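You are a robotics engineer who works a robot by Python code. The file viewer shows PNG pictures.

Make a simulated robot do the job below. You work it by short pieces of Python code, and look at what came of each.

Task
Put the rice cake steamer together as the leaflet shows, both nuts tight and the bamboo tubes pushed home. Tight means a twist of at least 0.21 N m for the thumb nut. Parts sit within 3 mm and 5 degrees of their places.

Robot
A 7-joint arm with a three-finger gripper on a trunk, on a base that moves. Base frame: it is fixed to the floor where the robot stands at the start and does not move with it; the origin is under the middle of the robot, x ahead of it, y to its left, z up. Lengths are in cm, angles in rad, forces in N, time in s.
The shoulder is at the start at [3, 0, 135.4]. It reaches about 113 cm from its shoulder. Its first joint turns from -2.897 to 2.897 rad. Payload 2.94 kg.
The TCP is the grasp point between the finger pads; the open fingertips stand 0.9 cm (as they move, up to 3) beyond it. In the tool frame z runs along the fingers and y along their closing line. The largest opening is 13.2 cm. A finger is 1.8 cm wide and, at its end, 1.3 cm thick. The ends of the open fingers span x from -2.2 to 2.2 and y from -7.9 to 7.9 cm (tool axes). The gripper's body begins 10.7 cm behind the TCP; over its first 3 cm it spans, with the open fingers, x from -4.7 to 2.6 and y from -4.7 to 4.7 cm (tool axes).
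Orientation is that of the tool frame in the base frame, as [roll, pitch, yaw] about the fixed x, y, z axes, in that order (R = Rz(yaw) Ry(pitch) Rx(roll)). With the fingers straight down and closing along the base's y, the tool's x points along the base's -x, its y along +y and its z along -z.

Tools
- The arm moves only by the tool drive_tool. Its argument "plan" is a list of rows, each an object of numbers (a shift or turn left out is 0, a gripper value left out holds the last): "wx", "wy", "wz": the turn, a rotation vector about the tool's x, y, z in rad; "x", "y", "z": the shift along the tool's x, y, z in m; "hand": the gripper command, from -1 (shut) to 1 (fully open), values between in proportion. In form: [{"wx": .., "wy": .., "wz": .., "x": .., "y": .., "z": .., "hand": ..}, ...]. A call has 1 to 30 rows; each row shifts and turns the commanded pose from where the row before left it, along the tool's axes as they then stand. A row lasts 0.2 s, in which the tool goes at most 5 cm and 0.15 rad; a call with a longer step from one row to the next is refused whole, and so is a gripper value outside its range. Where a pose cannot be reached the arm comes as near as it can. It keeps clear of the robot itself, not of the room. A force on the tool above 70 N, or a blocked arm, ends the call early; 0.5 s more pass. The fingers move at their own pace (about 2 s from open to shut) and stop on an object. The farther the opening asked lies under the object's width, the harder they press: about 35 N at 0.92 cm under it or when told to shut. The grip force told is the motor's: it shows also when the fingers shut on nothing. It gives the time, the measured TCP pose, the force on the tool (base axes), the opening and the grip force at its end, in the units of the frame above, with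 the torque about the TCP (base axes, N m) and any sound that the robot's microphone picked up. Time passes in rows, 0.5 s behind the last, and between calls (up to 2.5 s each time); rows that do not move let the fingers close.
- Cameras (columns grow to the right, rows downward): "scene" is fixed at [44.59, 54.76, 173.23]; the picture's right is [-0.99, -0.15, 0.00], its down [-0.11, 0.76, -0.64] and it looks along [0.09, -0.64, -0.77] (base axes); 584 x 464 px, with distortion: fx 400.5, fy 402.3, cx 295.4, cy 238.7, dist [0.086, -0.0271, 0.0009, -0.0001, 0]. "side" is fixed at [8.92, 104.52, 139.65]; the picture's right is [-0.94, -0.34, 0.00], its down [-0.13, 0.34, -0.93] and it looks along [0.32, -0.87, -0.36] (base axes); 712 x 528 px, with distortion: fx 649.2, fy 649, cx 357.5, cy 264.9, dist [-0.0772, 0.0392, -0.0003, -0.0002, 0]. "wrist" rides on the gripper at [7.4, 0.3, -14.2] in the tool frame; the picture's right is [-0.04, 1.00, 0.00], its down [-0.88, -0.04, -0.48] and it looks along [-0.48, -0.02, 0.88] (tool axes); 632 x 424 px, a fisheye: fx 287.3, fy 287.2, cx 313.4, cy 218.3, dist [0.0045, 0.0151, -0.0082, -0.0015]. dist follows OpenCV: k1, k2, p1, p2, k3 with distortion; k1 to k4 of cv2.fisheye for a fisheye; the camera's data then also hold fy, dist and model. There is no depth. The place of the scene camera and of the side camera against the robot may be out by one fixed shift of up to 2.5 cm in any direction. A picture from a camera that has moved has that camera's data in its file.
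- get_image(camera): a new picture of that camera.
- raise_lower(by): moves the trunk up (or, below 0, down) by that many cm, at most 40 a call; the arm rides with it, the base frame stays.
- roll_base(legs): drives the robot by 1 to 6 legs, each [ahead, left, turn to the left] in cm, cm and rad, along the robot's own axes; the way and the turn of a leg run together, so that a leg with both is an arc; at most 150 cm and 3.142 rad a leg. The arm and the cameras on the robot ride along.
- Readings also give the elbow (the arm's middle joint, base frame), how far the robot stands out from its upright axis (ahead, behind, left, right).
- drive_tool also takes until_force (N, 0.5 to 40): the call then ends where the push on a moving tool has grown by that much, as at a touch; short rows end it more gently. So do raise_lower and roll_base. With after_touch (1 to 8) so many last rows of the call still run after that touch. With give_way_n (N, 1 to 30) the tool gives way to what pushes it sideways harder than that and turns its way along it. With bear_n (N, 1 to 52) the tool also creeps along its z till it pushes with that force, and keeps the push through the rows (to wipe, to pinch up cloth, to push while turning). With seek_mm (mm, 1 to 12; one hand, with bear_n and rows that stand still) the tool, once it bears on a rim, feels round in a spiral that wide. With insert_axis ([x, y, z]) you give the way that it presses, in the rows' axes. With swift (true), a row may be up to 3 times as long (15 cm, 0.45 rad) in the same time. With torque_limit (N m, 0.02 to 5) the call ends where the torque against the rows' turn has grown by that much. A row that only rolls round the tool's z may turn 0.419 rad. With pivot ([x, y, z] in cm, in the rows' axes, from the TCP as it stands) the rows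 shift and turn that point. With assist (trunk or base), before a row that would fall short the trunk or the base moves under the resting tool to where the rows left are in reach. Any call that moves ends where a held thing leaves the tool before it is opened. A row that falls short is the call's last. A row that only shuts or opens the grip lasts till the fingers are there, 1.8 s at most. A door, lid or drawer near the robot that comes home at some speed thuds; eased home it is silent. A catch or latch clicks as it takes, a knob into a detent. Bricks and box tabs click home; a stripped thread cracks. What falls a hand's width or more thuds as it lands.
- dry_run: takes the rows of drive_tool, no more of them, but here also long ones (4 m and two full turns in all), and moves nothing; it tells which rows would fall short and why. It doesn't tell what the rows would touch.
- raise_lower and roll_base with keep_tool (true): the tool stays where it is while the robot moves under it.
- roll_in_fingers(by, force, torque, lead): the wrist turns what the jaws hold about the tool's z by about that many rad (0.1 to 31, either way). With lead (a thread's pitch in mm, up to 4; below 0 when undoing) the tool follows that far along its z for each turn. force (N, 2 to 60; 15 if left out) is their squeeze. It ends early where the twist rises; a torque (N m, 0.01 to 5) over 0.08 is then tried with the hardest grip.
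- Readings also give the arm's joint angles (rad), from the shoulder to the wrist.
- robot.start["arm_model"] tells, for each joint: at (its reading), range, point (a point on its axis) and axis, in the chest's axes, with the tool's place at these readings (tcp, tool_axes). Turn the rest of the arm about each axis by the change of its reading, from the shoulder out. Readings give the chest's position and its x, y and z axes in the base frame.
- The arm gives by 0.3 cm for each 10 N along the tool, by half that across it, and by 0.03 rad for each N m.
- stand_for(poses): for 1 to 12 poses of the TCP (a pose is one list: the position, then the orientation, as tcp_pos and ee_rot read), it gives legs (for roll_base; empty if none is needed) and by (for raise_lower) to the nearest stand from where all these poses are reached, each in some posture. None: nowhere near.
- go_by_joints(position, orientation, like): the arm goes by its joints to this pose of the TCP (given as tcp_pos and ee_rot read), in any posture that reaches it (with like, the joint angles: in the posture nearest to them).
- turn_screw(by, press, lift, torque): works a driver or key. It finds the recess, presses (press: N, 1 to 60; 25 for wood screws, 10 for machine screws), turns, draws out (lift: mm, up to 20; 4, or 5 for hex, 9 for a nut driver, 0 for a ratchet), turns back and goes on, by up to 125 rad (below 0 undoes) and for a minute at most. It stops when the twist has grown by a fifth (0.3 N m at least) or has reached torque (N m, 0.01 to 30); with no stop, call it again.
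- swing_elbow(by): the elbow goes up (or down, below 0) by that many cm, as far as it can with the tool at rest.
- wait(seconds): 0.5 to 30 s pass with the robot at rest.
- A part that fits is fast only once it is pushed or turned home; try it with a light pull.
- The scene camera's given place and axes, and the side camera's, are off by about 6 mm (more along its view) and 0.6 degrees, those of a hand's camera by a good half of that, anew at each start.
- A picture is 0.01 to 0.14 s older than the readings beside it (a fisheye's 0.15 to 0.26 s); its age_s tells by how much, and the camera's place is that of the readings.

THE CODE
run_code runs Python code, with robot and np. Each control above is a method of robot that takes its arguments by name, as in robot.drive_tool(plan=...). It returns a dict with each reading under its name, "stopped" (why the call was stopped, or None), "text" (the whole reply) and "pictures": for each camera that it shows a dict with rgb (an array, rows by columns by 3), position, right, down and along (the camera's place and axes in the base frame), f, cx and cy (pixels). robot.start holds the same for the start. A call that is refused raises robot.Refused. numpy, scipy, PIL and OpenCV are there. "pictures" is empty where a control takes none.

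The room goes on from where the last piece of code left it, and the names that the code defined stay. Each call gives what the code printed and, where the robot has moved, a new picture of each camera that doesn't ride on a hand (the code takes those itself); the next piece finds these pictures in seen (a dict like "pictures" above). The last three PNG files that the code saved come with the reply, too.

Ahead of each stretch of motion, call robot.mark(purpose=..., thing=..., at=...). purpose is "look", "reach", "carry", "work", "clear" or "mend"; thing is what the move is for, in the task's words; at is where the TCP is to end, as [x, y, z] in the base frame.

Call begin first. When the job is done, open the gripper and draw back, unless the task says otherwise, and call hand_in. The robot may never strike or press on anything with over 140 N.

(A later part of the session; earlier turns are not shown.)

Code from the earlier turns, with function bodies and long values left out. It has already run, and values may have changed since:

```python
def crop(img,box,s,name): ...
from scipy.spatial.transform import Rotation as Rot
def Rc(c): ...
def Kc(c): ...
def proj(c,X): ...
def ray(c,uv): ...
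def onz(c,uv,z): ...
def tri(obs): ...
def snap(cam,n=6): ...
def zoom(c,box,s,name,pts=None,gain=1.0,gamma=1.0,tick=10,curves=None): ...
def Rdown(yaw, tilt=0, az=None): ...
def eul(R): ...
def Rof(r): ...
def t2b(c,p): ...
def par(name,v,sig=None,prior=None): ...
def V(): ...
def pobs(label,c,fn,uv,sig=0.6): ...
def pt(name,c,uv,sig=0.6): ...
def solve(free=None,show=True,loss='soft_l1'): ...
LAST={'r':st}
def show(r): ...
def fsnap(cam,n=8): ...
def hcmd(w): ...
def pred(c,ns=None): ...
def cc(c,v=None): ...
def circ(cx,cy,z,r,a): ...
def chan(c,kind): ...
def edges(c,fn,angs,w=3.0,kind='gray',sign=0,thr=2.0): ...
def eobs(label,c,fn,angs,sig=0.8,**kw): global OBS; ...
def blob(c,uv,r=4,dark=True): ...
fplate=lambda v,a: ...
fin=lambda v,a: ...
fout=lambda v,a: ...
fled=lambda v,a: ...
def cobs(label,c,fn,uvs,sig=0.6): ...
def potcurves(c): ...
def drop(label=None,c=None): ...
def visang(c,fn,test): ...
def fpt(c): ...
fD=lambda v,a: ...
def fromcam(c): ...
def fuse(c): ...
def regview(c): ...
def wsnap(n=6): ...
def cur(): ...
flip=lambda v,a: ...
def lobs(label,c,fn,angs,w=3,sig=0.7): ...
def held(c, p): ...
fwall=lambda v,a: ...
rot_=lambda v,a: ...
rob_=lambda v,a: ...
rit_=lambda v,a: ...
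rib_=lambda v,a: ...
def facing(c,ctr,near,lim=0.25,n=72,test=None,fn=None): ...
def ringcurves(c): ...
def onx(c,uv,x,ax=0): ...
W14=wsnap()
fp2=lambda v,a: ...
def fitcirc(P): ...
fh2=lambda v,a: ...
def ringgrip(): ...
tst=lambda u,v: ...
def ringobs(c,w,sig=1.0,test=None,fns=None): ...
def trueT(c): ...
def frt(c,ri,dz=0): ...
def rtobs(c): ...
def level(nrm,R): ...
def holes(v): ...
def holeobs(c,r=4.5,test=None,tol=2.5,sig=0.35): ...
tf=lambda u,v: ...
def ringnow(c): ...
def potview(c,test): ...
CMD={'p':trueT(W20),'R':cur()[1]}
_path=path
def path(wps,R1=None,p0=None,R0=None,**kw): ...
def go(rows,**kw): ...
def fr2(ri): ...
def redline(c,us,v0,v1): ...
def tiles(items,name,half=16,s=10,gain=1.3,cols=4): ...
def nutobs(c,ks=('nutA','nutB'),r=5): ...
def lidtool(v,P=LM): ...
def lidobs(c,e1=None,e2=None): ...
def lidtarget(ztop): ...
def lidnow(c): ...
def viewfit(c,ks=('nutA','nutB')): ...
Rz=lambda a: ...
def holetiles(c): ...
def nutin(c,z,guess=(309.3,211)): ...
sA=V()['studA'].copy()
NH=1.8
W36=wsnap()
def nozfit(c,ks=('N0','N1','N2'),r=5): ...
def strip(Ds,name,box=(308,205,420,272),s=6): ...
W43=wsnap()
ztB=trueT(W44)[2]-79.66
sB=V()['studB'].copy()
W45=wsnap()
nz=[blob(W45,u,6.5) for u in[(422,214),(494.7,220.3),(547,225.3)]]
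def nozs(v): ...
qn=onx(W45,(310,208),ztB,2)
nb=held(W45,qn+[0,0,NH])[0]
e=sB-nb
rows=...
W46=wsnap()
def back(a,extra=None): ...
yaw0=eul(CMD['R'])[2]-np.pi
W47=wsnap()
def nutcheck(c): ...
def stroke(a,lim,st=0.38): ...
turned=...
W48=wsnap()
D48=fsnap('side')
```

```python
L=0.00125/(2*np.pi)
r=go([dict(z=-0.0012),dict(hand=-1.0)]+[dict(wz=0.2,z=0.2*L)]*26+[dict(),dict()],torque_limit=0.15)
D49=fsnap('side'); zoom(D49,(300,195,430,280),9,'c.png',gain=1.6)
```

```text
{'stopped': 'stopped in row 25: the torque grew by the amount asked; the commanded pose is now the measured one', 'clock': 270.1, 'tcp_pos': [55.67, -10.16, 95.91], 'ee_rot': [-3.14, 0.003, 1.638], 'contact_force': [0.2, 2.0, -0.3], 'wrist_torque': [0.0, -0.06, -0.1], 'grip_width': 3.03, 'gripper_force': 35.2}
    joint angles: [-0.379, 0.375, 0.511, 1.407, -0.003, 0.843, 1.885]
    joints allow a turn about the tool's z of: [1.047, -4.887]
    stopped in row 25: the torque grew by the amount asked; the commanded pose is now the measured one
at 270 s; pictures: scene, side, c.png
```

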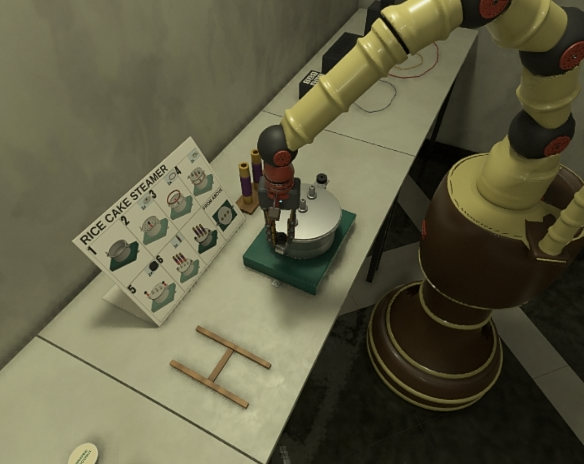

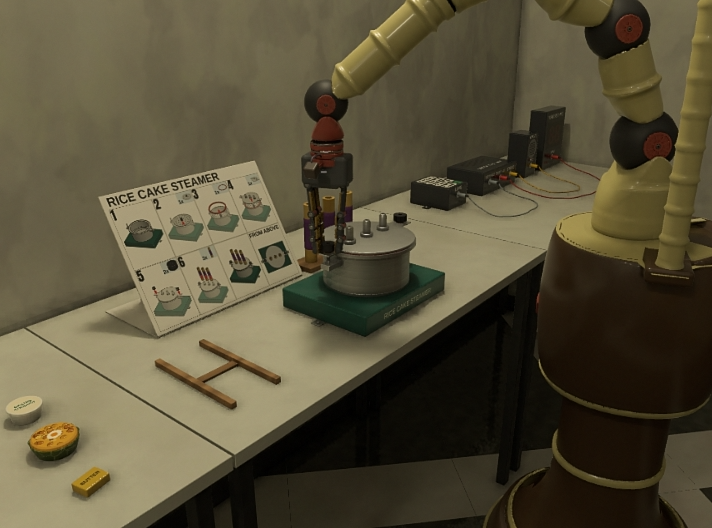

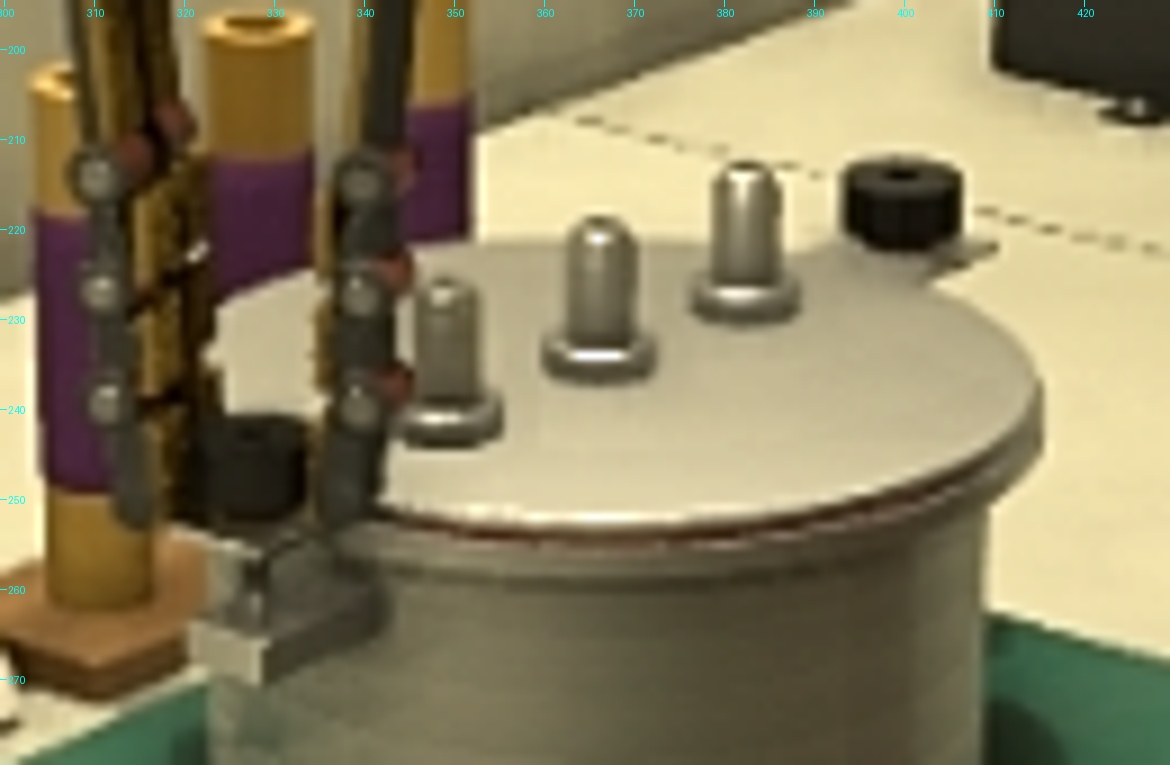

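```python
def tight(target=0.29,maxa=1.0,inc=0.08):
    a=0; out=[]
    while a<maxa:
        rows=[dict(wz=inc/2,z=inc/2*L)]*2
        r=robot.drive_tool(plan=rows,torque_limit=0.45); LAST['r']=r; a+=inc
        out.append((round(r['joint angles'][6],3),r['wrist_torque'][2],r['contact_force']))
        print(out[-1],r['stopped'],[l for l in r['text'].split('\n') if 'heard' in l])
        if r['stopped'] or r['wrist_torque'][2]>=target: break
    CMD['p'],CMD['R']=cur(); return r
r=tight()
```

```text
(1.955, 0.14, [-1.7, 0.8, -0.2]) None []
(2.032, 0.14, [-1.3, 1.9, 0.0]) None []
(2.11, 0.2, [0.7, 4.0, -0.5]) None []
(2.187, 0.18, [-2.2, 3.7, -0.3]) None []
(2.265, 0.25, [-1.8, 3.9, -1.4]) None []
(2.351, 0.24, [-2.4, 4.5, 1.0]) None []
(2.426, 0.21, [0.6, 4.4, 0.6]) None []
(2.506, 0.19, [1.9, 1.9, 0.0]) None []
(2.592, 0.23, [1.9, 1.7, 0.4]) None []
(2.669, 0.24, [0.0, 1.2, 0.4]) None []
(2.751, 0.21, [0.4, 5.0, 0.7]) None []
(2.826, 0.22, [1.1, 4.5, -0.2]) None []
(2.908, 0.29, [0.9, 5.7, -0.3]) None []
at 280 s; pictures: scene, side
```

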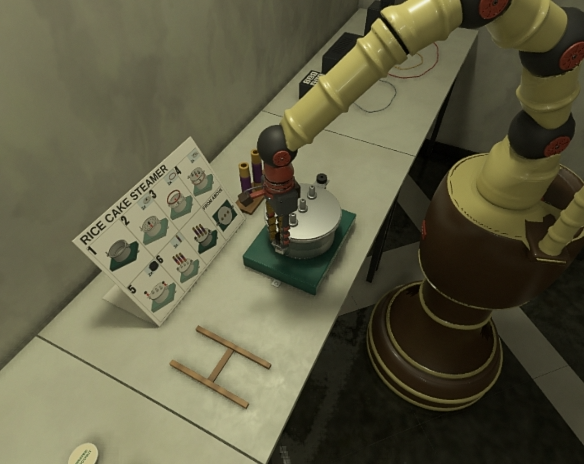

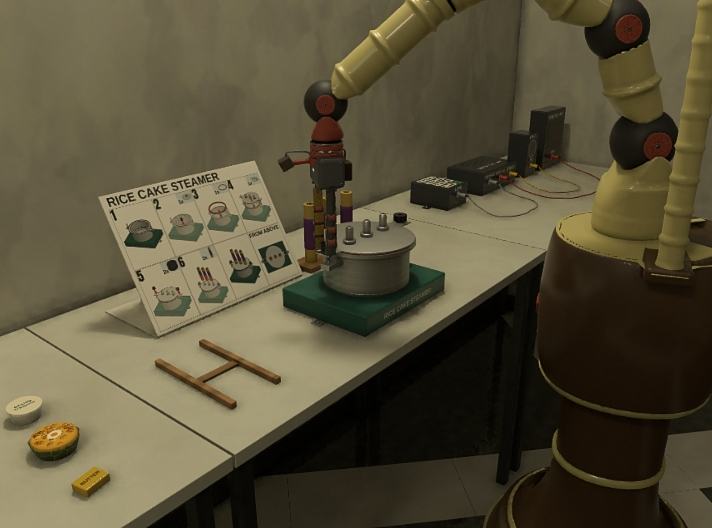

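```python
rows=[dict(hand=hcmd(4.1))]+[dict(wz=-0.2),dict(wz=-0.4),dict(wz=-0.4),dict(wz=-0.257)]+[dict(hand=-1.0)]+[dict(wz=0.06,z=0.06*L)]*8
r=go(rows,torque_limit=0.45)
W50=wsnap(); D50=fsnap('side'); zoom(D50,(300,195,430,280),9,'c.png',gain=1.6)
```

```text
{'stopped': None, 'clock': 286.1, 'tcp_pos': [55.69, -10.25, 95.87], 'ee_rot': [3.139, -0.001, 1.396], 'contact_force': [3.2, 1.3, -0.2], 'wrist_torque': [0.03, -0.06, 0.32], 'grip_width': 3.0, 'gripper_force': 34.5}
    joint angles: [-0.379, 0.372, 0.513, 1.41, 0.0, 0.836, 2.124]
    joints allow a turn about the tool's z of: [0.873, -5.061]
   meas-cmd [-0.08 -0.17  0.01] [ 0.001  -0.0024  0.008 ]
at 286 s; pictures: scene, side, c.png
```

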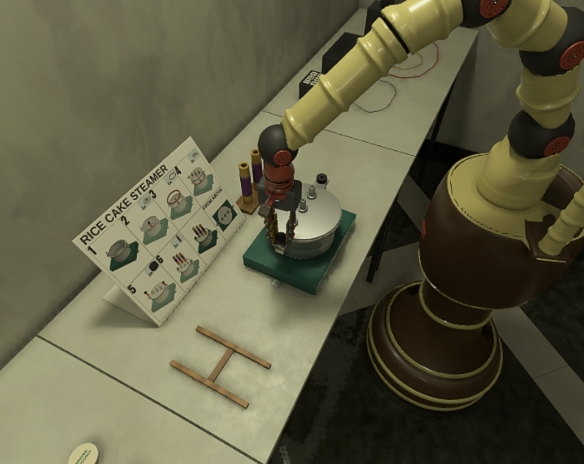

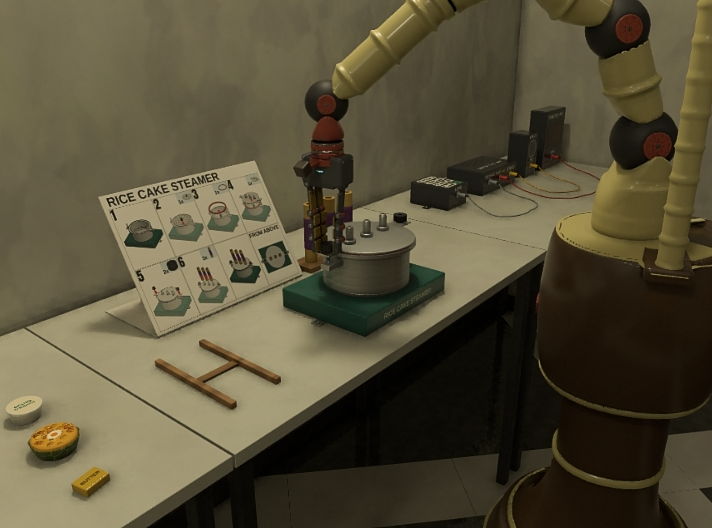

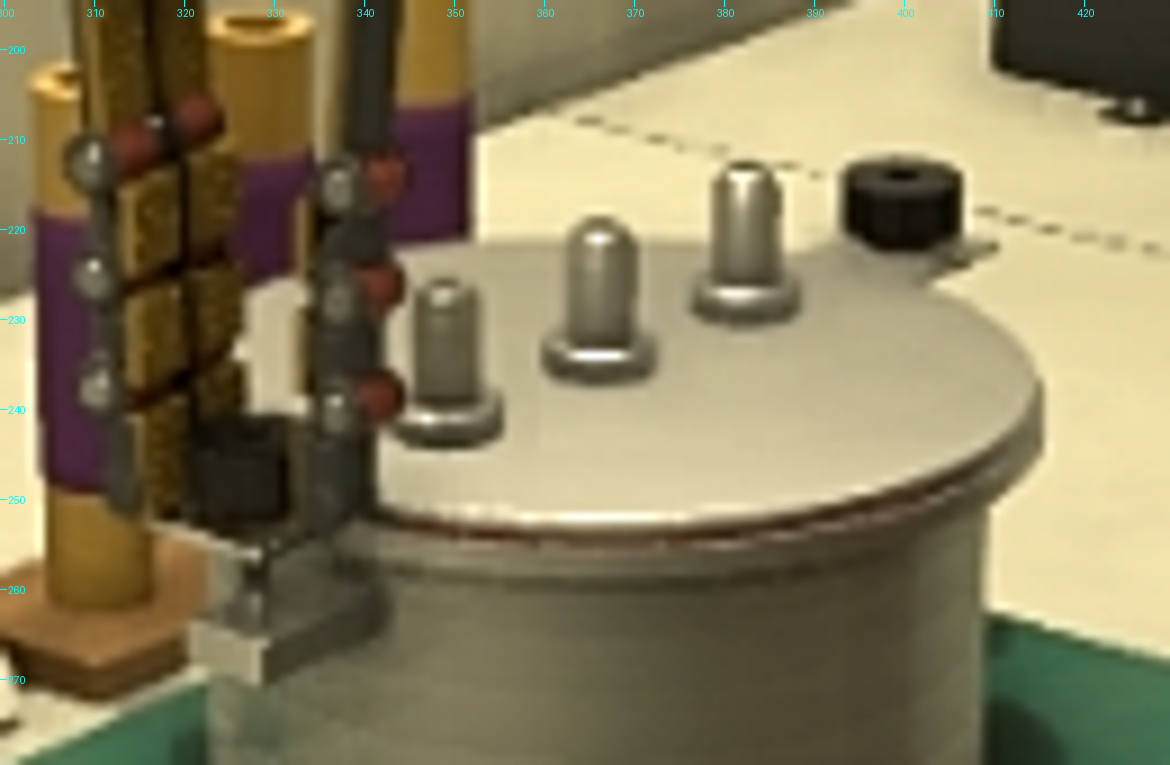

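```python
def pathz(wps,dyaw,n,Rend=None,blend=4,hand=None):
    # like path, but a set number of rows and a turn about the vertical that may pass half a turn
    P=_path(wps,None,p0=CMD['p'],R0=np.eye(3),step=0.05,blend=blend,ease=False)
    Q=CMD['p']+np.r_[np.zeros((1,3)),np.cumsum([[q['x'],q['y'],q['z']] for q in P],0)*100]
    w=np.r_[0.4,0.75,np.ones(n-4),0.75,0.35]; t=np.cumsum(w)/w.sum(); ta=np.arange(1,n+1)/n
    p,R=CMD['p'],CMD['R']; R0=R; rows=[]
    fix=Rot.from_matrix((Rz(dyaw)@R0).T@Rend).as_rotvec() if Rend is not None else np.zeros(3)
    for ti,ai in zip(t,ta):
        pn=np.array([np.interp(ti*(len(Q)-1),np.arange(len(Q)),Q[:,k]) for k in range(3)]); Rn_=Rz(dyaw*ai)@R0@Rot.from_rotvec(fix*ai).as_matrix()
        d=R.T@(pn-p)/100; ww=Rot.from_matrix(R.T@Rn_).as_rotvec(); rows.append({k:float(x) for k,x in zip(('x','y','z','wx','wy','wz'),np.r_[d,ww])}); p,R=pn,Rn_
    if hand is not None: rows[0]['hand']=hand
    return rows
robot.mark(purpose='reach',thing='thumb nut',at=[float(sA[0]),float(sA[1]),96.05])
CMD['p']=CMD['p']+[-0.05,-0.1,0]
p=CMD['p']; y0=eul(CMD['R'])[2]-np.pi
rows=[dict(hand=hcmd(4.8))]+pathz([p+[0,0,5.8],[sA[0],sA[1],101.7],[sA[0],sA[1],98.3]],3.95,27,Rend=Rdown(y0+3.95),blend=3)+[dict(),dict()]
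r=go(rows)
W51=wsnap(); regview(W51)
b=blob(W51,proj(cc(W51),np.r_[sA[:2],94.45])[0],8); qa=onx(W51,b,trueT(W51)[2]-94.45,2); print(b,qa)
zoom(W51,(160,0,600,330),3,'a.png',pts=np.r_[proj(cc(W51),nozs(V())),[b]],gain=1.3,tick=20)
```

```text
{'stopped': None, 'clock': 292.9, 'tcp_pos': [47.35, -33.94, 98.44], 'ee_rot': [3.141, -0.005, -0.946], 'contact_force': [0.2, -0.5, -0.4], 'wrist_torque': [-0.02, -0.02, 0.03], 'grip_width': 4.78, 'gripper_force': 0.0}
    mean force: [0.51, 0.05, 0.13]
    joint angles: [0.012, 0.059, 0.597, 1.745, -0.005, 0.733, -2.203]
    joints allow a turn about the tool's z of: [5.061, -0.698]
   meas-cmd [-0.33  0.01  0.14] [-0.0044 -0.0024 -0.0008]
[305.89689618 193.77738138] [-0.0918258  -0.2521929   3.95134277]
at 293 s; pictures: scene, side, a.png
```

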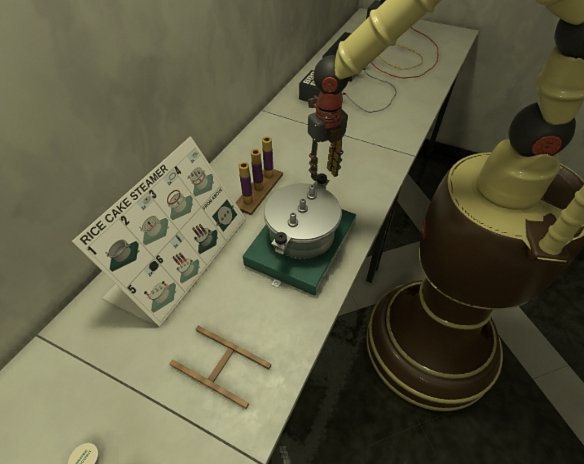

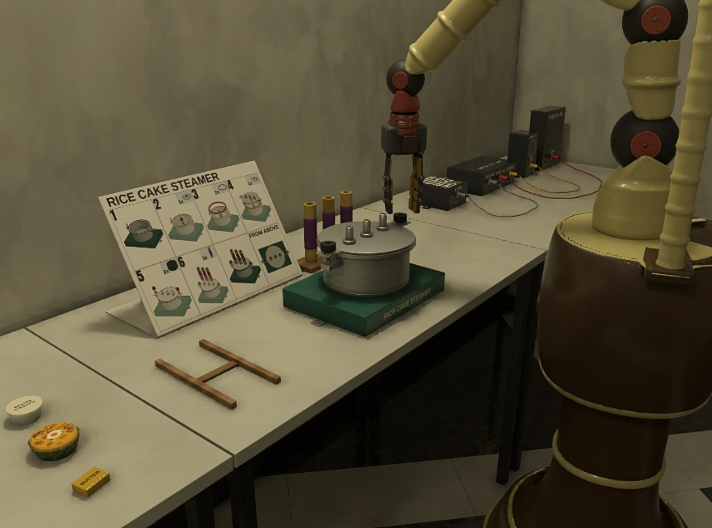

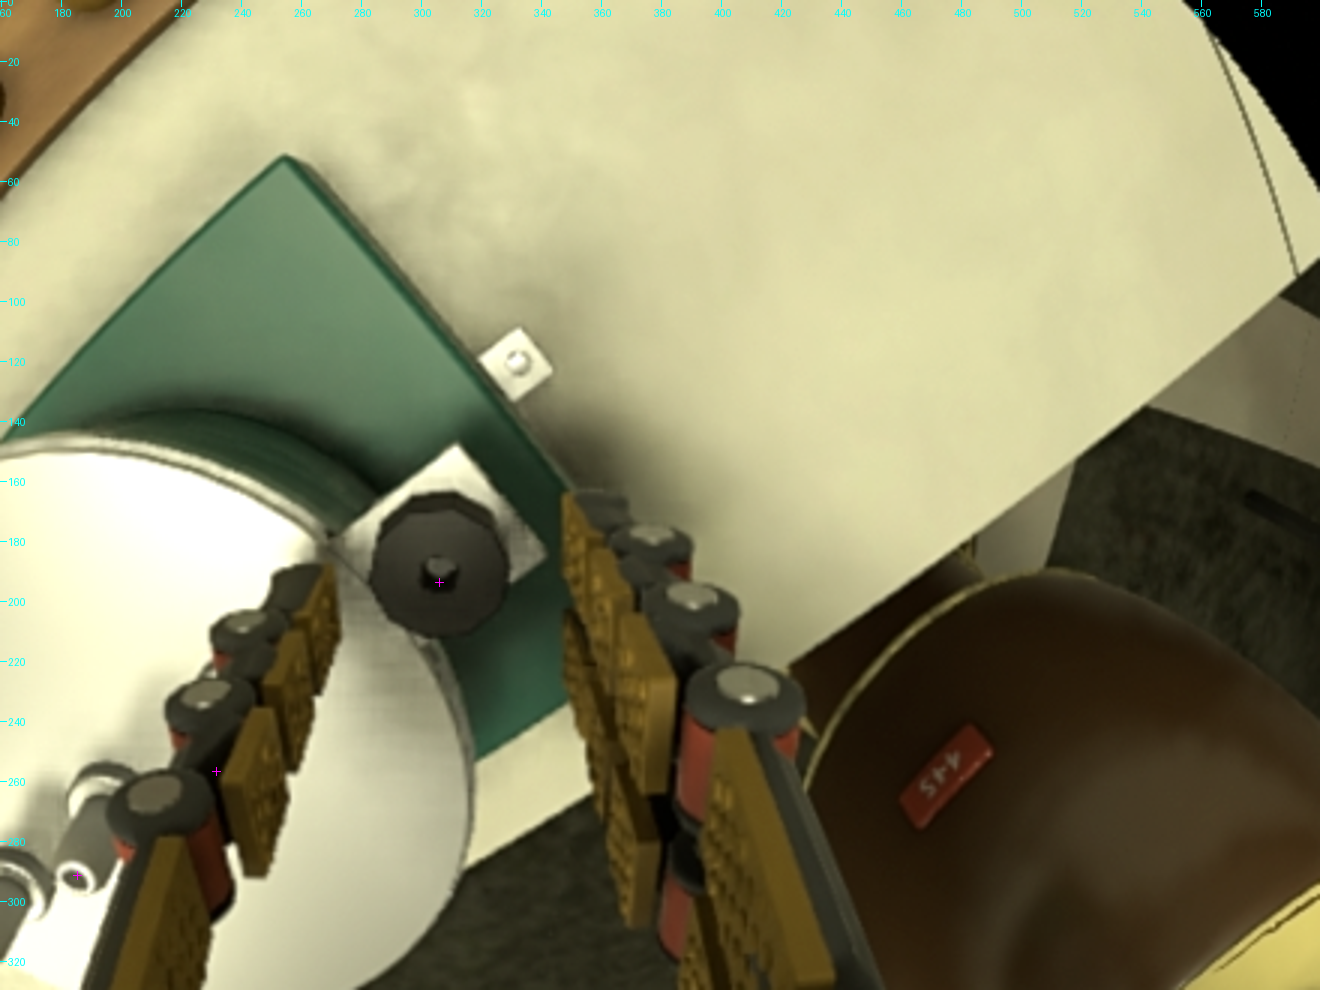

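```python
qa=onx(W51,(306,191.3),3.95,2); print(qa)
CMD['p']=sA*[1,1,0]+[0,0,98.38]-np.r_[(CMD['R']@qa)[:2],0]*0.85
r=go(path([[sA[0],sA[1],96.05]],step=0.9)+[dict(hand=-1.0),dict()])
robot.mark(purpose='work',thing='thumb nut',at=[float(sA[0]),float(sA[1]),95.95])
r=go([dict(wz=0.1,z=0.1*L)]*2,torque_limit=0.35)
if not r['stopped'] and r['wrist_torque'][2]<0.2:
    r=go([dict(wz=0.12,z=0.12*L)]*10,torque_limit=0.2)
D52=fsnap('side'); zoom(D52,(300,195,430,280),9,'c.png',gain=1.6)
```

```text
[ 0.08769272 -0.23462914  3.95      ]
{'stopped': None, 'clock': 295.5, 'tcp_pos': [47.61, -33.89, 95.98], 'ee_rot': [3.141, -0.007, -0.947], 'contact_force': [3.3, 1.6, 0.0], 'wrist_torque': [0.07, 0.0, 0.01], 'grip_width': 3.02, 'gripper_force': 34.4}
    mean force: [2.81, 1.74, 0.39]
    joint angles: [0.012, 0.089, 0.618, 1.738, -0.007, 0.686, -2.201]
    joints allow a turn about the tool's z of: [5.061, -0.698]
   meas-cmd [-0.07  0.06 -0.07] [-0.006  -0.0036 -0.0018]
{'stopped': None, 'clock': 296.4, 'tcp_pos': [47.64, -33.88, 95.98], 'ee_rot': [-3.141, -0.005, -1.146], 'contact_force': [0.2, -2.0, 1.7], 'wrist_torque': [0.0, 0.02, 0.12], 'grip_width': 3.02, 'gripper_force': 35.3}
    joint angles: [0.009, 0.094, 0.618, 1.735, -0.009, 0.689, -1.998]
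    joints allow a turn about the tool's z of: [4.887, -0.873]
   meas-cmd [-0.04  0.07 -0.07] [-0.0043 -0.0026 -0.0008]
{'stopped': None, 'clock': 300.2, 'tcp_pos': [47.79, -33.9, 95.97], 'ee_rot': [-3.138, -0.005, -2.341], 'contact_force': [3.4, -3.6, 0.3], 'wrist_torque': [-0.01, -0.03, 0.25], 'grip_width': 3.02, 'gripper_force': 34.8}
    joint angles: [0.009, 0.096, 0.618, 1.731, -0.009, 0.695, -0.805]
    joints allow a turn about the tool's z of: [3.665, -2.094]
   meas-cmd [ 0.11  0.05 -0.05] [-0.0061  0.0009  0.0042]
at 300 s; pictures: scene, side, c.png
```

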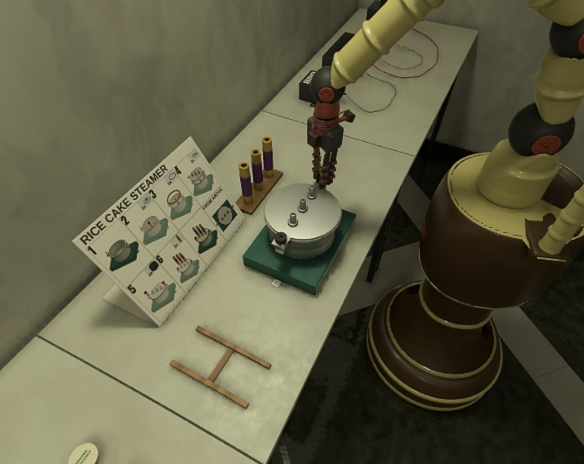

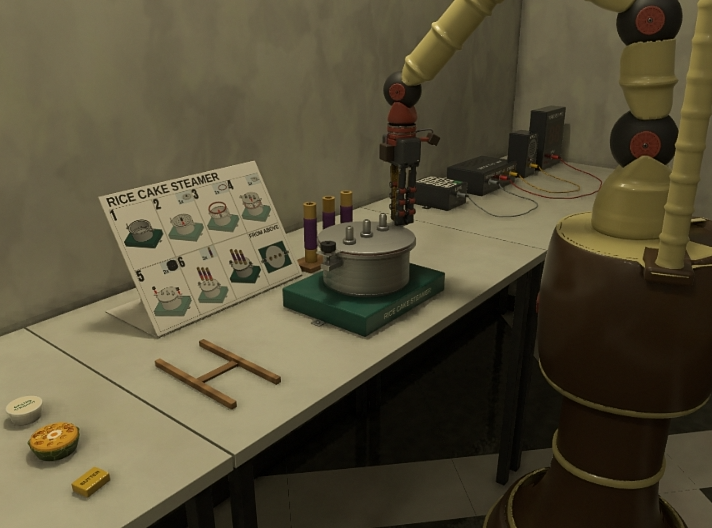

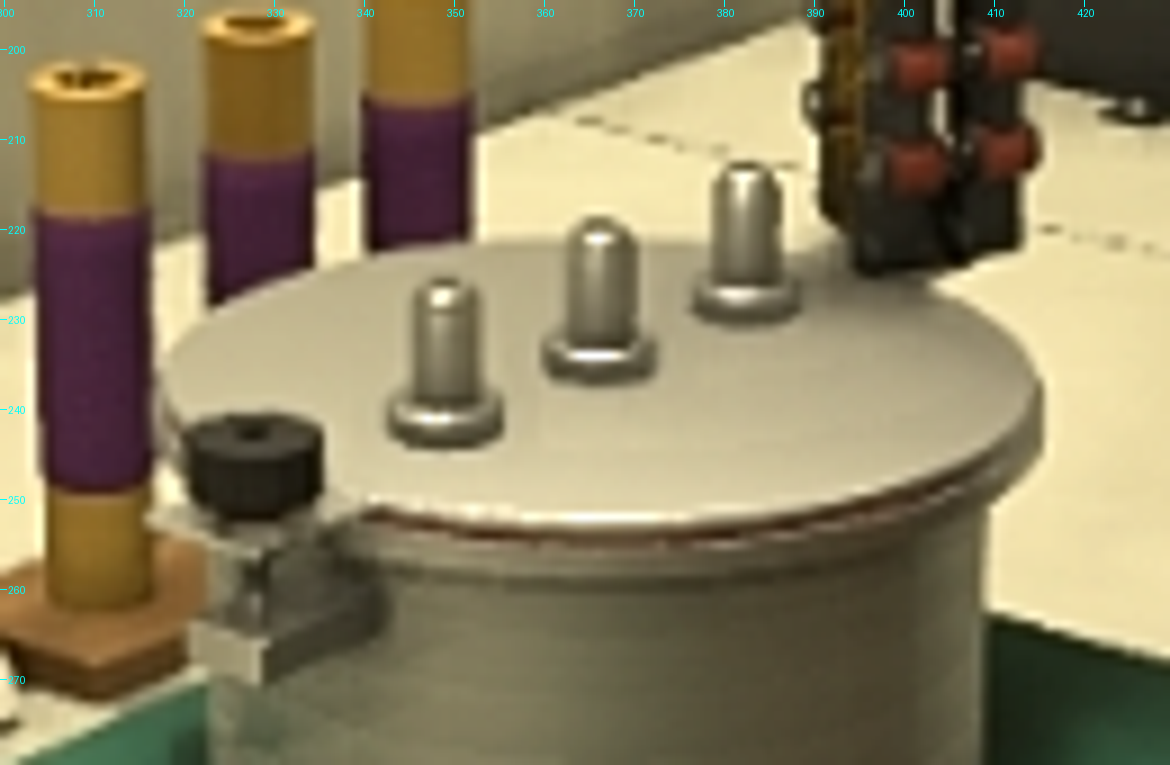

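```python
print(CMD)
print(L)
v=V()
for k in v: print(k, np.round(v[k],3))
```

```text
{'p': array([ 47.67808325, -33.9484088 ,  96.02214788]), 'R': array([[-6.99279482e-01, -7.14848380e-01,  4.85643353e-19],
       [-7.14848380e-01,  6.99279482e-01, -1.74830026e-19],
       [-2.47554113e-19, -5.25640570e-19, -1.00000000e+00]])}
0.0001989436788648692
shift [-0.983 -0.555 -0.829]
scene_p [ 0.185 -0.051 -0.099]
scene_w [-0.006  0.011  0.002]
side_p [-0.105  0.096  0.22 ]
side_w [-0.005  0.004  0.001]
wrist_p [ 0.141 -0.3    0.441]
wrist_w [ 0.004 -0.001  0.006]
knobtop [ 70.525 -74.781  80.716]
noz1 [ 40.468 -61.814  81.735]
noz2 [ 46.115 -63.074  81.697]
noz3 [ 51.812 -64.322  81.704]
ear1 [ 33.841 -60.343  78.076]
ear2 [ 58.448 -65.779  78.061]
nutA [ 36.251 -39.815  79.637]
nutB [55.747  1.751 79.723]
studA [ 47.678 -33.948  93.733]
studB [ 55.753 -10.059  93.735]
tube1 [ 66.74  -49.265  94.172]
tube2 [ 68.964 -42.647  94.195]
tube3 [ 71.224 -36.06   94.164]
baseFR [ 36.383 -32.459  82.096]
baseFL [45.737 -4.615 82.099]
baseBL [ 67.257 -11.911  81.896]
screwL [56.929 -6.667 78.135]
rack_b [ 69.343 -31.58   77.962]
tip_open [0.867]
W0_p [ 0.018  0.001 -0.017]
W0_w [-0.  0. -0.]
W1_p [ 0.013 -0.012 -0.005]
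W1_w [ 0.  0. -0.]
W2_p [0.014 0.012 0.039]
W2_w [-0.    -0.     0.001]
screwR [ 46.559 -37.351  77.986]
baseBR [ 57.757 -39.626  82.106]
tip75 [2.655]
W3_p [ 0.111 -0.111 -0.015]
W3_w [0.002 0.002 0.   ]
W4_p [-0.025  0.084  0.022]
W4_w [-0.001 -0.    -0.   ]
plate [ 70.558 -74.774  78.016   8.692]
h0 [ 64.309 -72.667]
h1 [ 65.593 -70.424]
h2 [ 63.954 -74.99 ]
h3 [ 67.644 -68.857]
h4 [ 66.96  -73.566]
h5 [ 68.896 -71.372]
h6 [ 70.137 -68.186]
h7 [ 64.631 -77.695]
h8 [ 72.702 -68.509]
tip46 [2.954]
W5_p [-0.108  0.052 -0.023]
W5_w [-0.    -0.001 -0.   ]
pot [ 51.715 -22.005]
rim [91.811  9.068 10.685 92.092]
ledge [86.326  7.906]
W9_p [-0.007 -0.031 -0.027]
W9_w [ 0. -0.  0.]
W13_p [ 0.153 -0.1   -0.074]
W13_w [0.001 0.001 0.001]
pt [ 1.000e-02  3.800e-02  3.012e+00 -3.600e-02 -3.000e-03]
off10 [-0.08   0.014 -0.106]
W14_p [-0.031  0.047 -0.028]
W14_w [-0.    -0.001 -0.   ]
lip [91.988 10.453]
W15_p [-0.038  0.    -0.003]
W15_w [ 0.  0. -0.]
ring [65.924 18.025]
ringd [79.575  9.16  10.25   0.551]
W17_p [-0.119 -0.104  0.122]
W17_w [-0.    -0.002 -0.001]
plate2 [ 51.851 -21.834  86.471]
hr [6.608]
W18_p [ 0.033 -0.053 -0.016]
W18_w [ 0.001  0.    -0.001]
W19_p [ 0.011 -0.019 -0.036]
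W19_w [ 0.  0. -0.]
rt [-2.140e-01  9.586e+00  2.301e+00  0.000e+00 -2.000e-03]
hp [0.576 3.806]
W22_p [ 0.034  0.045 -0.018]
W22_w [-0.    -0.     0.001]
W23_p [-0.039  0.071 -0.018]
W23_w [-0.001 -0.    -0.   ]
W24_p [ 0.117 -0.021  0.01 ]
W24_w [0.001 0.    0.   ]
W25_p [0.033 0.028 0.033]
W25_w [-0. -0.  0.]
W26_p [ 0.034 -0.015  0.025]
W26_w [-0.001  0.     0.   ]
ring2 [ 5.1860e+01 -2.2026e+01  9.2361e+01  3.0000e-03  2.0000e-03]
W27_p [0.024 0.069 0.048]
W27_w [-0.001  0.     0.   ]
colz [78.961]
W28_p [ 0.036  0.027 -0.022]
W28_w [-0.  0. -0.]
lt [1.200e-02 6.000e-02 3.962e+00 1.000e-03 1.000e-02 1.000e-03]
W31_p [ 0.115 -0.086 -0.047]
W31_w [0.001 0.002 0.001]
W32_p [ 0.014 -0.037 -0.091]
W32_w [0.001 0.    0.001]
W33_p [ 0.007 -0.056 -0.048]
W33_w [ 0.001  0.    -0.   ]
W34_p [0.194 0.027 0.08 ]
W34_w [-0.001  0.001  0.003]
N0 [ 49.923 -27.602  96.305]
N1 [ 51.79  -22.1    96.297]
N2 [ 53.621 -16.591  96.279]
W35_p [0.017 0.04  0.005]
W35_w [-0.  0.  0.]
W36_p [-0.015  0.086  0.002]
W36_w [-0. -0. -0.]
W38_p [ 0.073 -0.06   0.023]
W38_w [ 0.001  0.001 -0.   ]
W39_p [ 0.009 -0.074  0.06 ]
W39_w [0.001 0.    0.   ]
W40_p [0. 0. 0.]
W40_w [0. 0. 0.]
W41_p [0. 0. 0.]
W41_w [0. 0. 0.]
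W42_p [0. 0. 0.]
W42_w [0. 0. 0.]
W43_p [0. 0. 0.]
W43_w [0. 0. 0.]
W44_p [ 0.044  0.053 -0.02 ]
W44_w [-0.  0.  0.]
W46_p [ 0.001 -0.094  0.026]
W46_w [ 0.001  0.    -0.   ]
nAz [94.528]
lid2 [ 51.674 -22.1    96.317   1.242]
W47_p [ 0.095  0.047 -0.057]
W47_w [-0.     0.001 -0.   ]
W48_p [-0.053  0.419  0.029]
W48_w [-0.001 -0.     0.003]
W51_p [0. 0. 0.]
W51_w [0. 0. 0.]
at 300 s; pictures: none, as the robot has not moved
```

```python
robot.mark(purpose='work',thing='thumb nut',at=[47.7,-33.9,96.0])
r=go([dict(wz=0.075,z=0.075*L)]*8+[{}]*3,torque_limit=0.25)
```

```text
{'stopped': None, 'clock': 302.9, 'tcp_pos': [47.76, -33.89, 96.02], 'ee_rot': [-3.135, 0.002, -2.949], 'contact_force': [1.9, -4.8, 0.3], 'wrist_torque': [-0.02, 0.0, 0.15], 'grip_width': 3.02, 'gripper_force': 34.9}
    mean force: [2.84, -4.77, -0.03]
    joint angles: [0.01, 0.093, 0.62, 1.735, -0.009, 0.688, -0.195]
    joints allow a turn about the tool's z of: [3.142, -2.793]
   meas-cmd [0.08 0.06 0.01] [-0.0061 -0.0032 -0.0038]
at 303 s; pictures: scene, side
```

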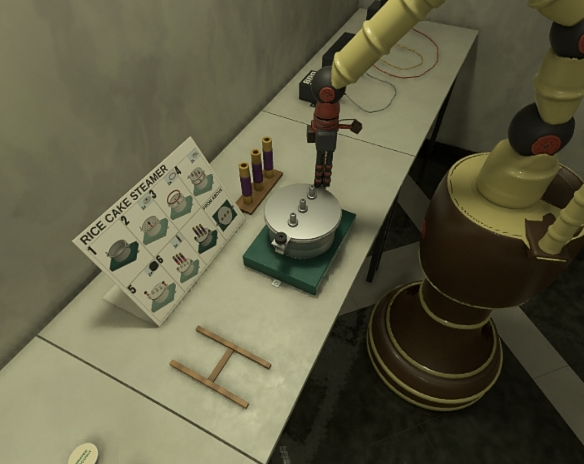

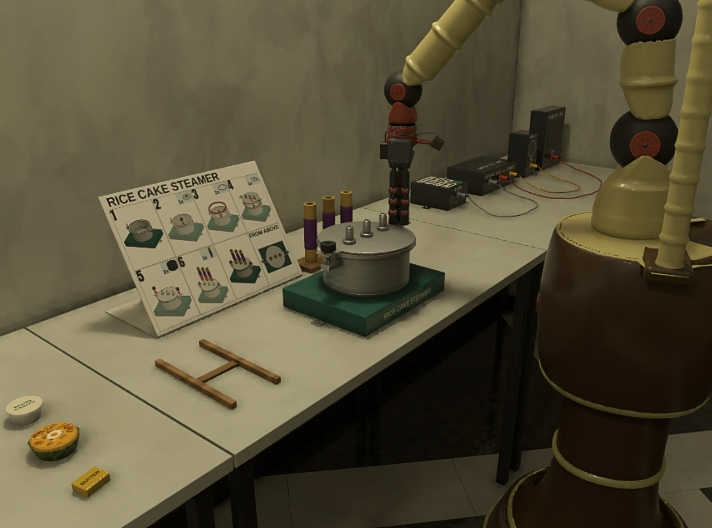

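```python
print(r['text'])
g=robot.get_image(camera='wrist'); print(g.keys()); print(g['text'])
W=wsnap(); zoom(W,(200,120,430,330),4,'a.png',gain=1.3,gamma=0.8)
S=fsnap('side'); zoom(S,(300,195,430,280),7,'b.png',gain=1.2,gamma=0.8)
```

```text
clock: 302.9
tcp_pos: [47.76, -33.89, 96.02]
ee_rot: [-3.135, 0.002, -2.949]
contact_force: [1.9, -4.8, 0.3]
mean force: [2.84, -4.77, -0.03]
wrist_torque: [-0.02, 0.0, 0.15]
grip_width: 3.02
gripper_force: 34.9
joint angles: [0.01, 0.093, 0.62, 1.735, -0.009, 0.688, -0.195]
elbow: [17.4, -33.35, 152.15]
joints allow a turn about the tool's z of: [3.142, -2.793]
trunk travel left (down, up): [-22.0, 32.0]
robot x, y, heading: [-5.4, -32.9, 0.003]
stands out: [58.3, 27.0, 27.4, 27.0]
chest position: [-4.8, -33.36, 115.54]
chest axes: [[1.0, 0.0002, -0.0051], [-0.0002, 1.0, -0.0001], [0.0051, 0.0001, 1.0]]
dict_keys(['stopped', 'text', 'taken', 'pictures'])
taken
at 303 s; pictures: a.png, b.png
```

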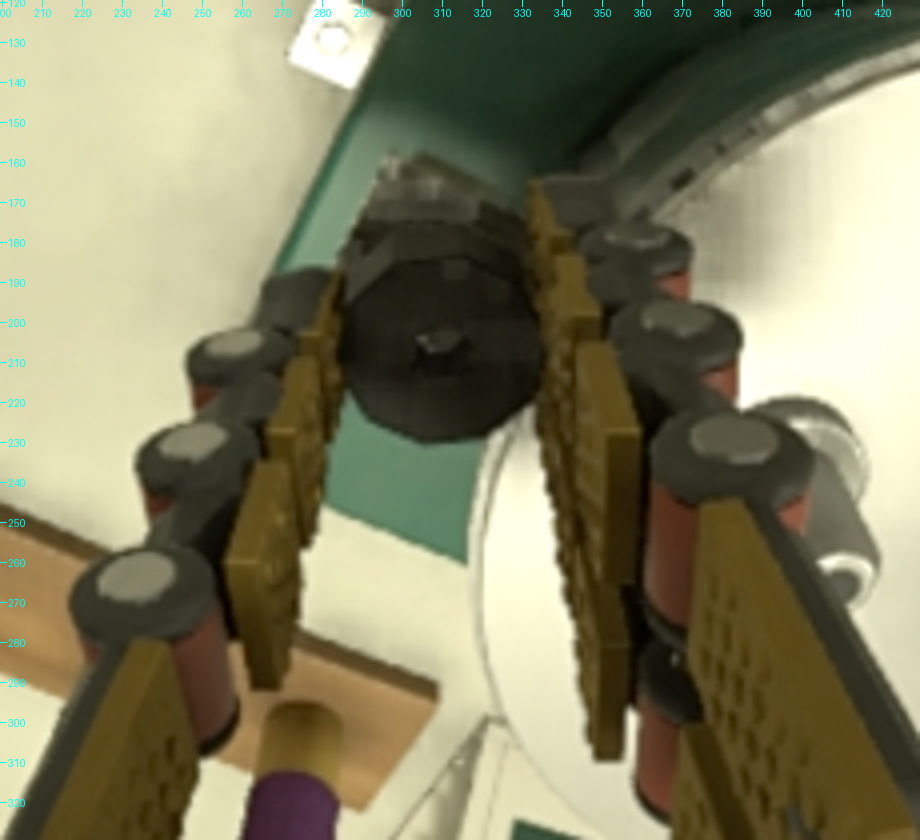

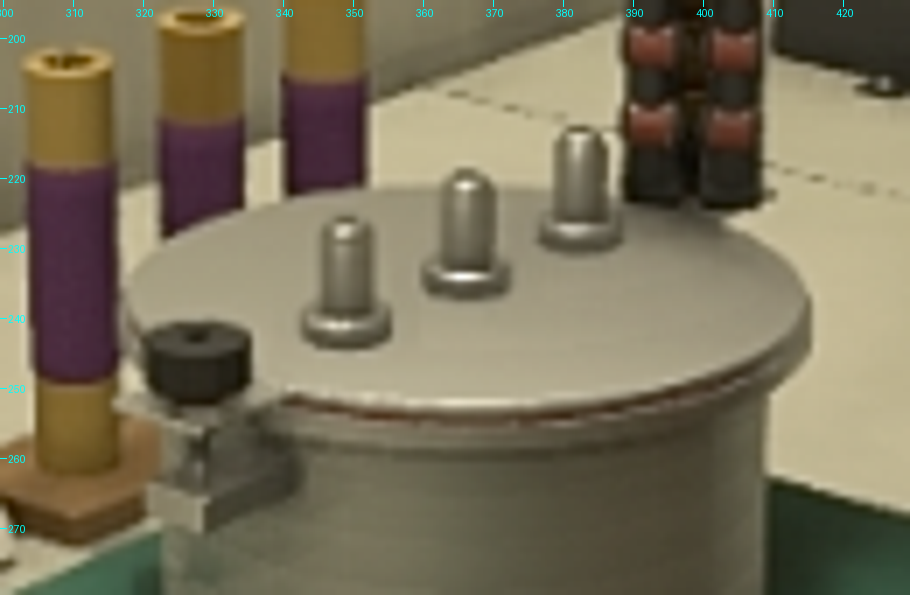

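```python
for i in range(5):
    q=robot.wait(seconds=0.5); print(q['clock'],q['wrist_torque'],q['contact_force'],q['ee_rot'],q['grip_width'])
LAST['r']=q
print(q['text'])
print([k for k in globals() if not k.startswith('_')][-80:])
```

```text
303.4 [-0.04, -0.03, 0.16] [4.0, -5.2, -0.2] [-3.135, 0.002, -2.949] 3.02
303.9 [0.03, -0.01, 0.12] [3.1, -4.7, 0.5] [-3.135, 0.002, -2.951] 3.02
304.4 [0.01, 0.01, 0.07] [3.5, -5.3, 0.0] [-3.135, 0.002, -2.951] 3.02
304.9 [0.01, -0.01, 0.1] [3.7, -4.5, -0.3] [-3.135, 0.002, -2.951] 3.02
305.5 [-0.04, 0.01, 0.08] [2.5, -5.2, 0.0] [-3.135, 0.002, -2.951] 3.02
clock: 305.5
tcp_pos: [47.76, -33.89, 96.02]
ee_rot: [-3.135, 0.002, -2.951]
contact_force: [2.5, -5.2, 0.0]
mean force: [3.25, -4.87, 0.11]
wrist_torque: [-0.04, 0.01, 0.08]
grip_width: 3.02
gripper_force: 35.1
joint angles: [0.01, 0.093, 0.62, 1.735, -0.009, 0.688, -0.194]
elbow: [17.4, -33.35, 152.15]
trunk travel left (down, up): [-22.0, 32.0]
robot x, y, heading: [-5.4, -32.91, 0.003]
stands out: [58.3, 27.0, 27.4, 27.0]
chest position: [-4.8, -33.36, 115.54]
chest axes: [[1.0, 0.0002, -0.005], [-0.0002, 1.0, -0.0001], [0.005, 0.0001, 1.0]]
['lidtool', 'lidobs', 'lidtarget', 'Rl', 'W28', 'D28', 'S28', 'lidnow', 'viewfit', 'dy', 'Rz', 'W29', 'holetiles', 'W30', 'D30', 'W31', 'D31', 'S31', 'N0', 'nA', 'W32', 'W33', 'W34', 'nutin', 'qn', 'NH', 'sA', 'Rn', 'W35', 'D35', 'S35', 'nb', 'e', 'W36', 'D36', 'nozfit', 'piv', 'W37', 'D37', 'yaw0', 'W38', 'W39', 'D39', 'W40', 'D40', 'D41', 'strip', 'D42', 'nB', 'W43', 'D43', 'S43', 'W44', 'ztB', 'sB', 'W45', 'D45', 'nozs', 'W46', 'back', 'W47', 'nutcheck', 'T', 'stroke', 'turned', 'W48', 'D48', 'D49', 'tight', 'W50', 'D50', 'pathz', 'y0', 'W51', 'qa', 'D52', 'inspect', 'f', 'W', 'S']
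at 305 s; pictures: scene, side
```

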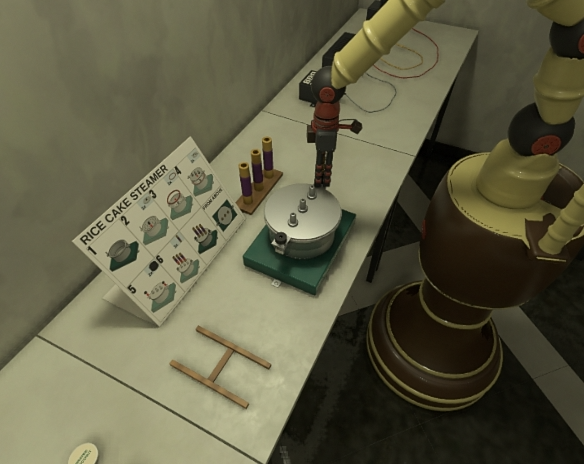

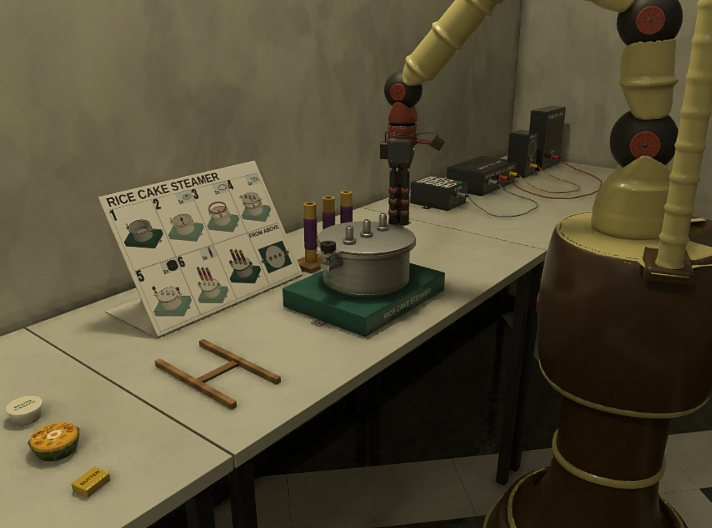

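```python
robot.mark(purpose='work',thing='thumb nut',at=[47.7,-33.9,96.0])
r=go([dict(wz=0.04,z=0.04*L)]*5,torque_limit=0.2)
```

```text
{'stopped': 'stopped in row 2: the torque grew by the amount asked; the commanded pose is now the measured one', 'clock': 306.2, 'tcp_pos': [47.79, -33.9, 96.01], 'ee_rot': [-3.138, 0.003, -2.968], 'contact_force': [0.9, -2.1, 0.0], 'wrist_torque': [0.12, -0.02, -0.16], 'grip_width': 2.95, 'gripper_force': 34.9}
    joint angles: [0.014, 0.094, 0.62, 1.731, -0.003, 0.688, -0.185]
    joints allow a turn about the tool's z of: [3.142, -2.793]
    stopped in row 2: the torque grew by the amount asked; the commanded pose is now the measured one
at 306 s; pictures: scene, side
```

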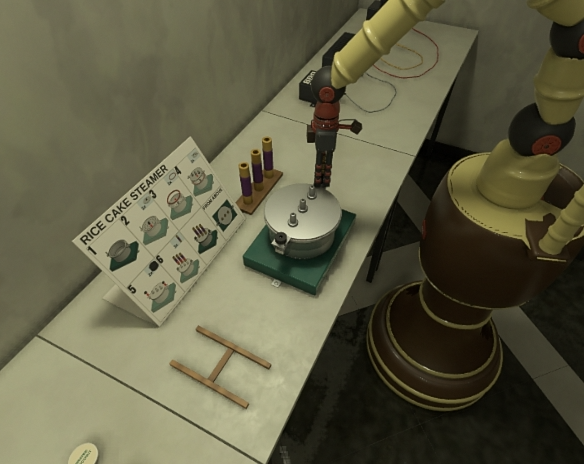

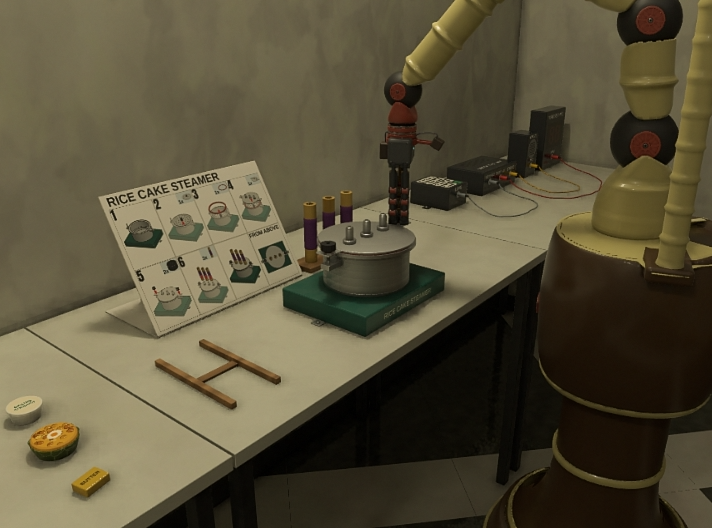

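```python
W=wsnap()
zoom(W,(220,150,400,320),6,'a.png',gain=1.6,gamma=0.7)
v=V()
for t in ['tube1','tube2','tube3']:
    p=v[t].copy(); p[2]=113.5
    print(t,robot.stand_for(poses=[list(map(float,p))+list(map(float,eul(Rdown(1.245))))])['text'])
```

```text
tube1 legs: [[7.5, 0.0, 0.0]]
by: 0.0
tube2 legs: [[7.5, 0.0, 0.0]]
by: 0.0
tube3 legs: [[7.5, 0.0, 0.0]]
by: 10.0
at 306 s; pictures: scene, side, a.png
```

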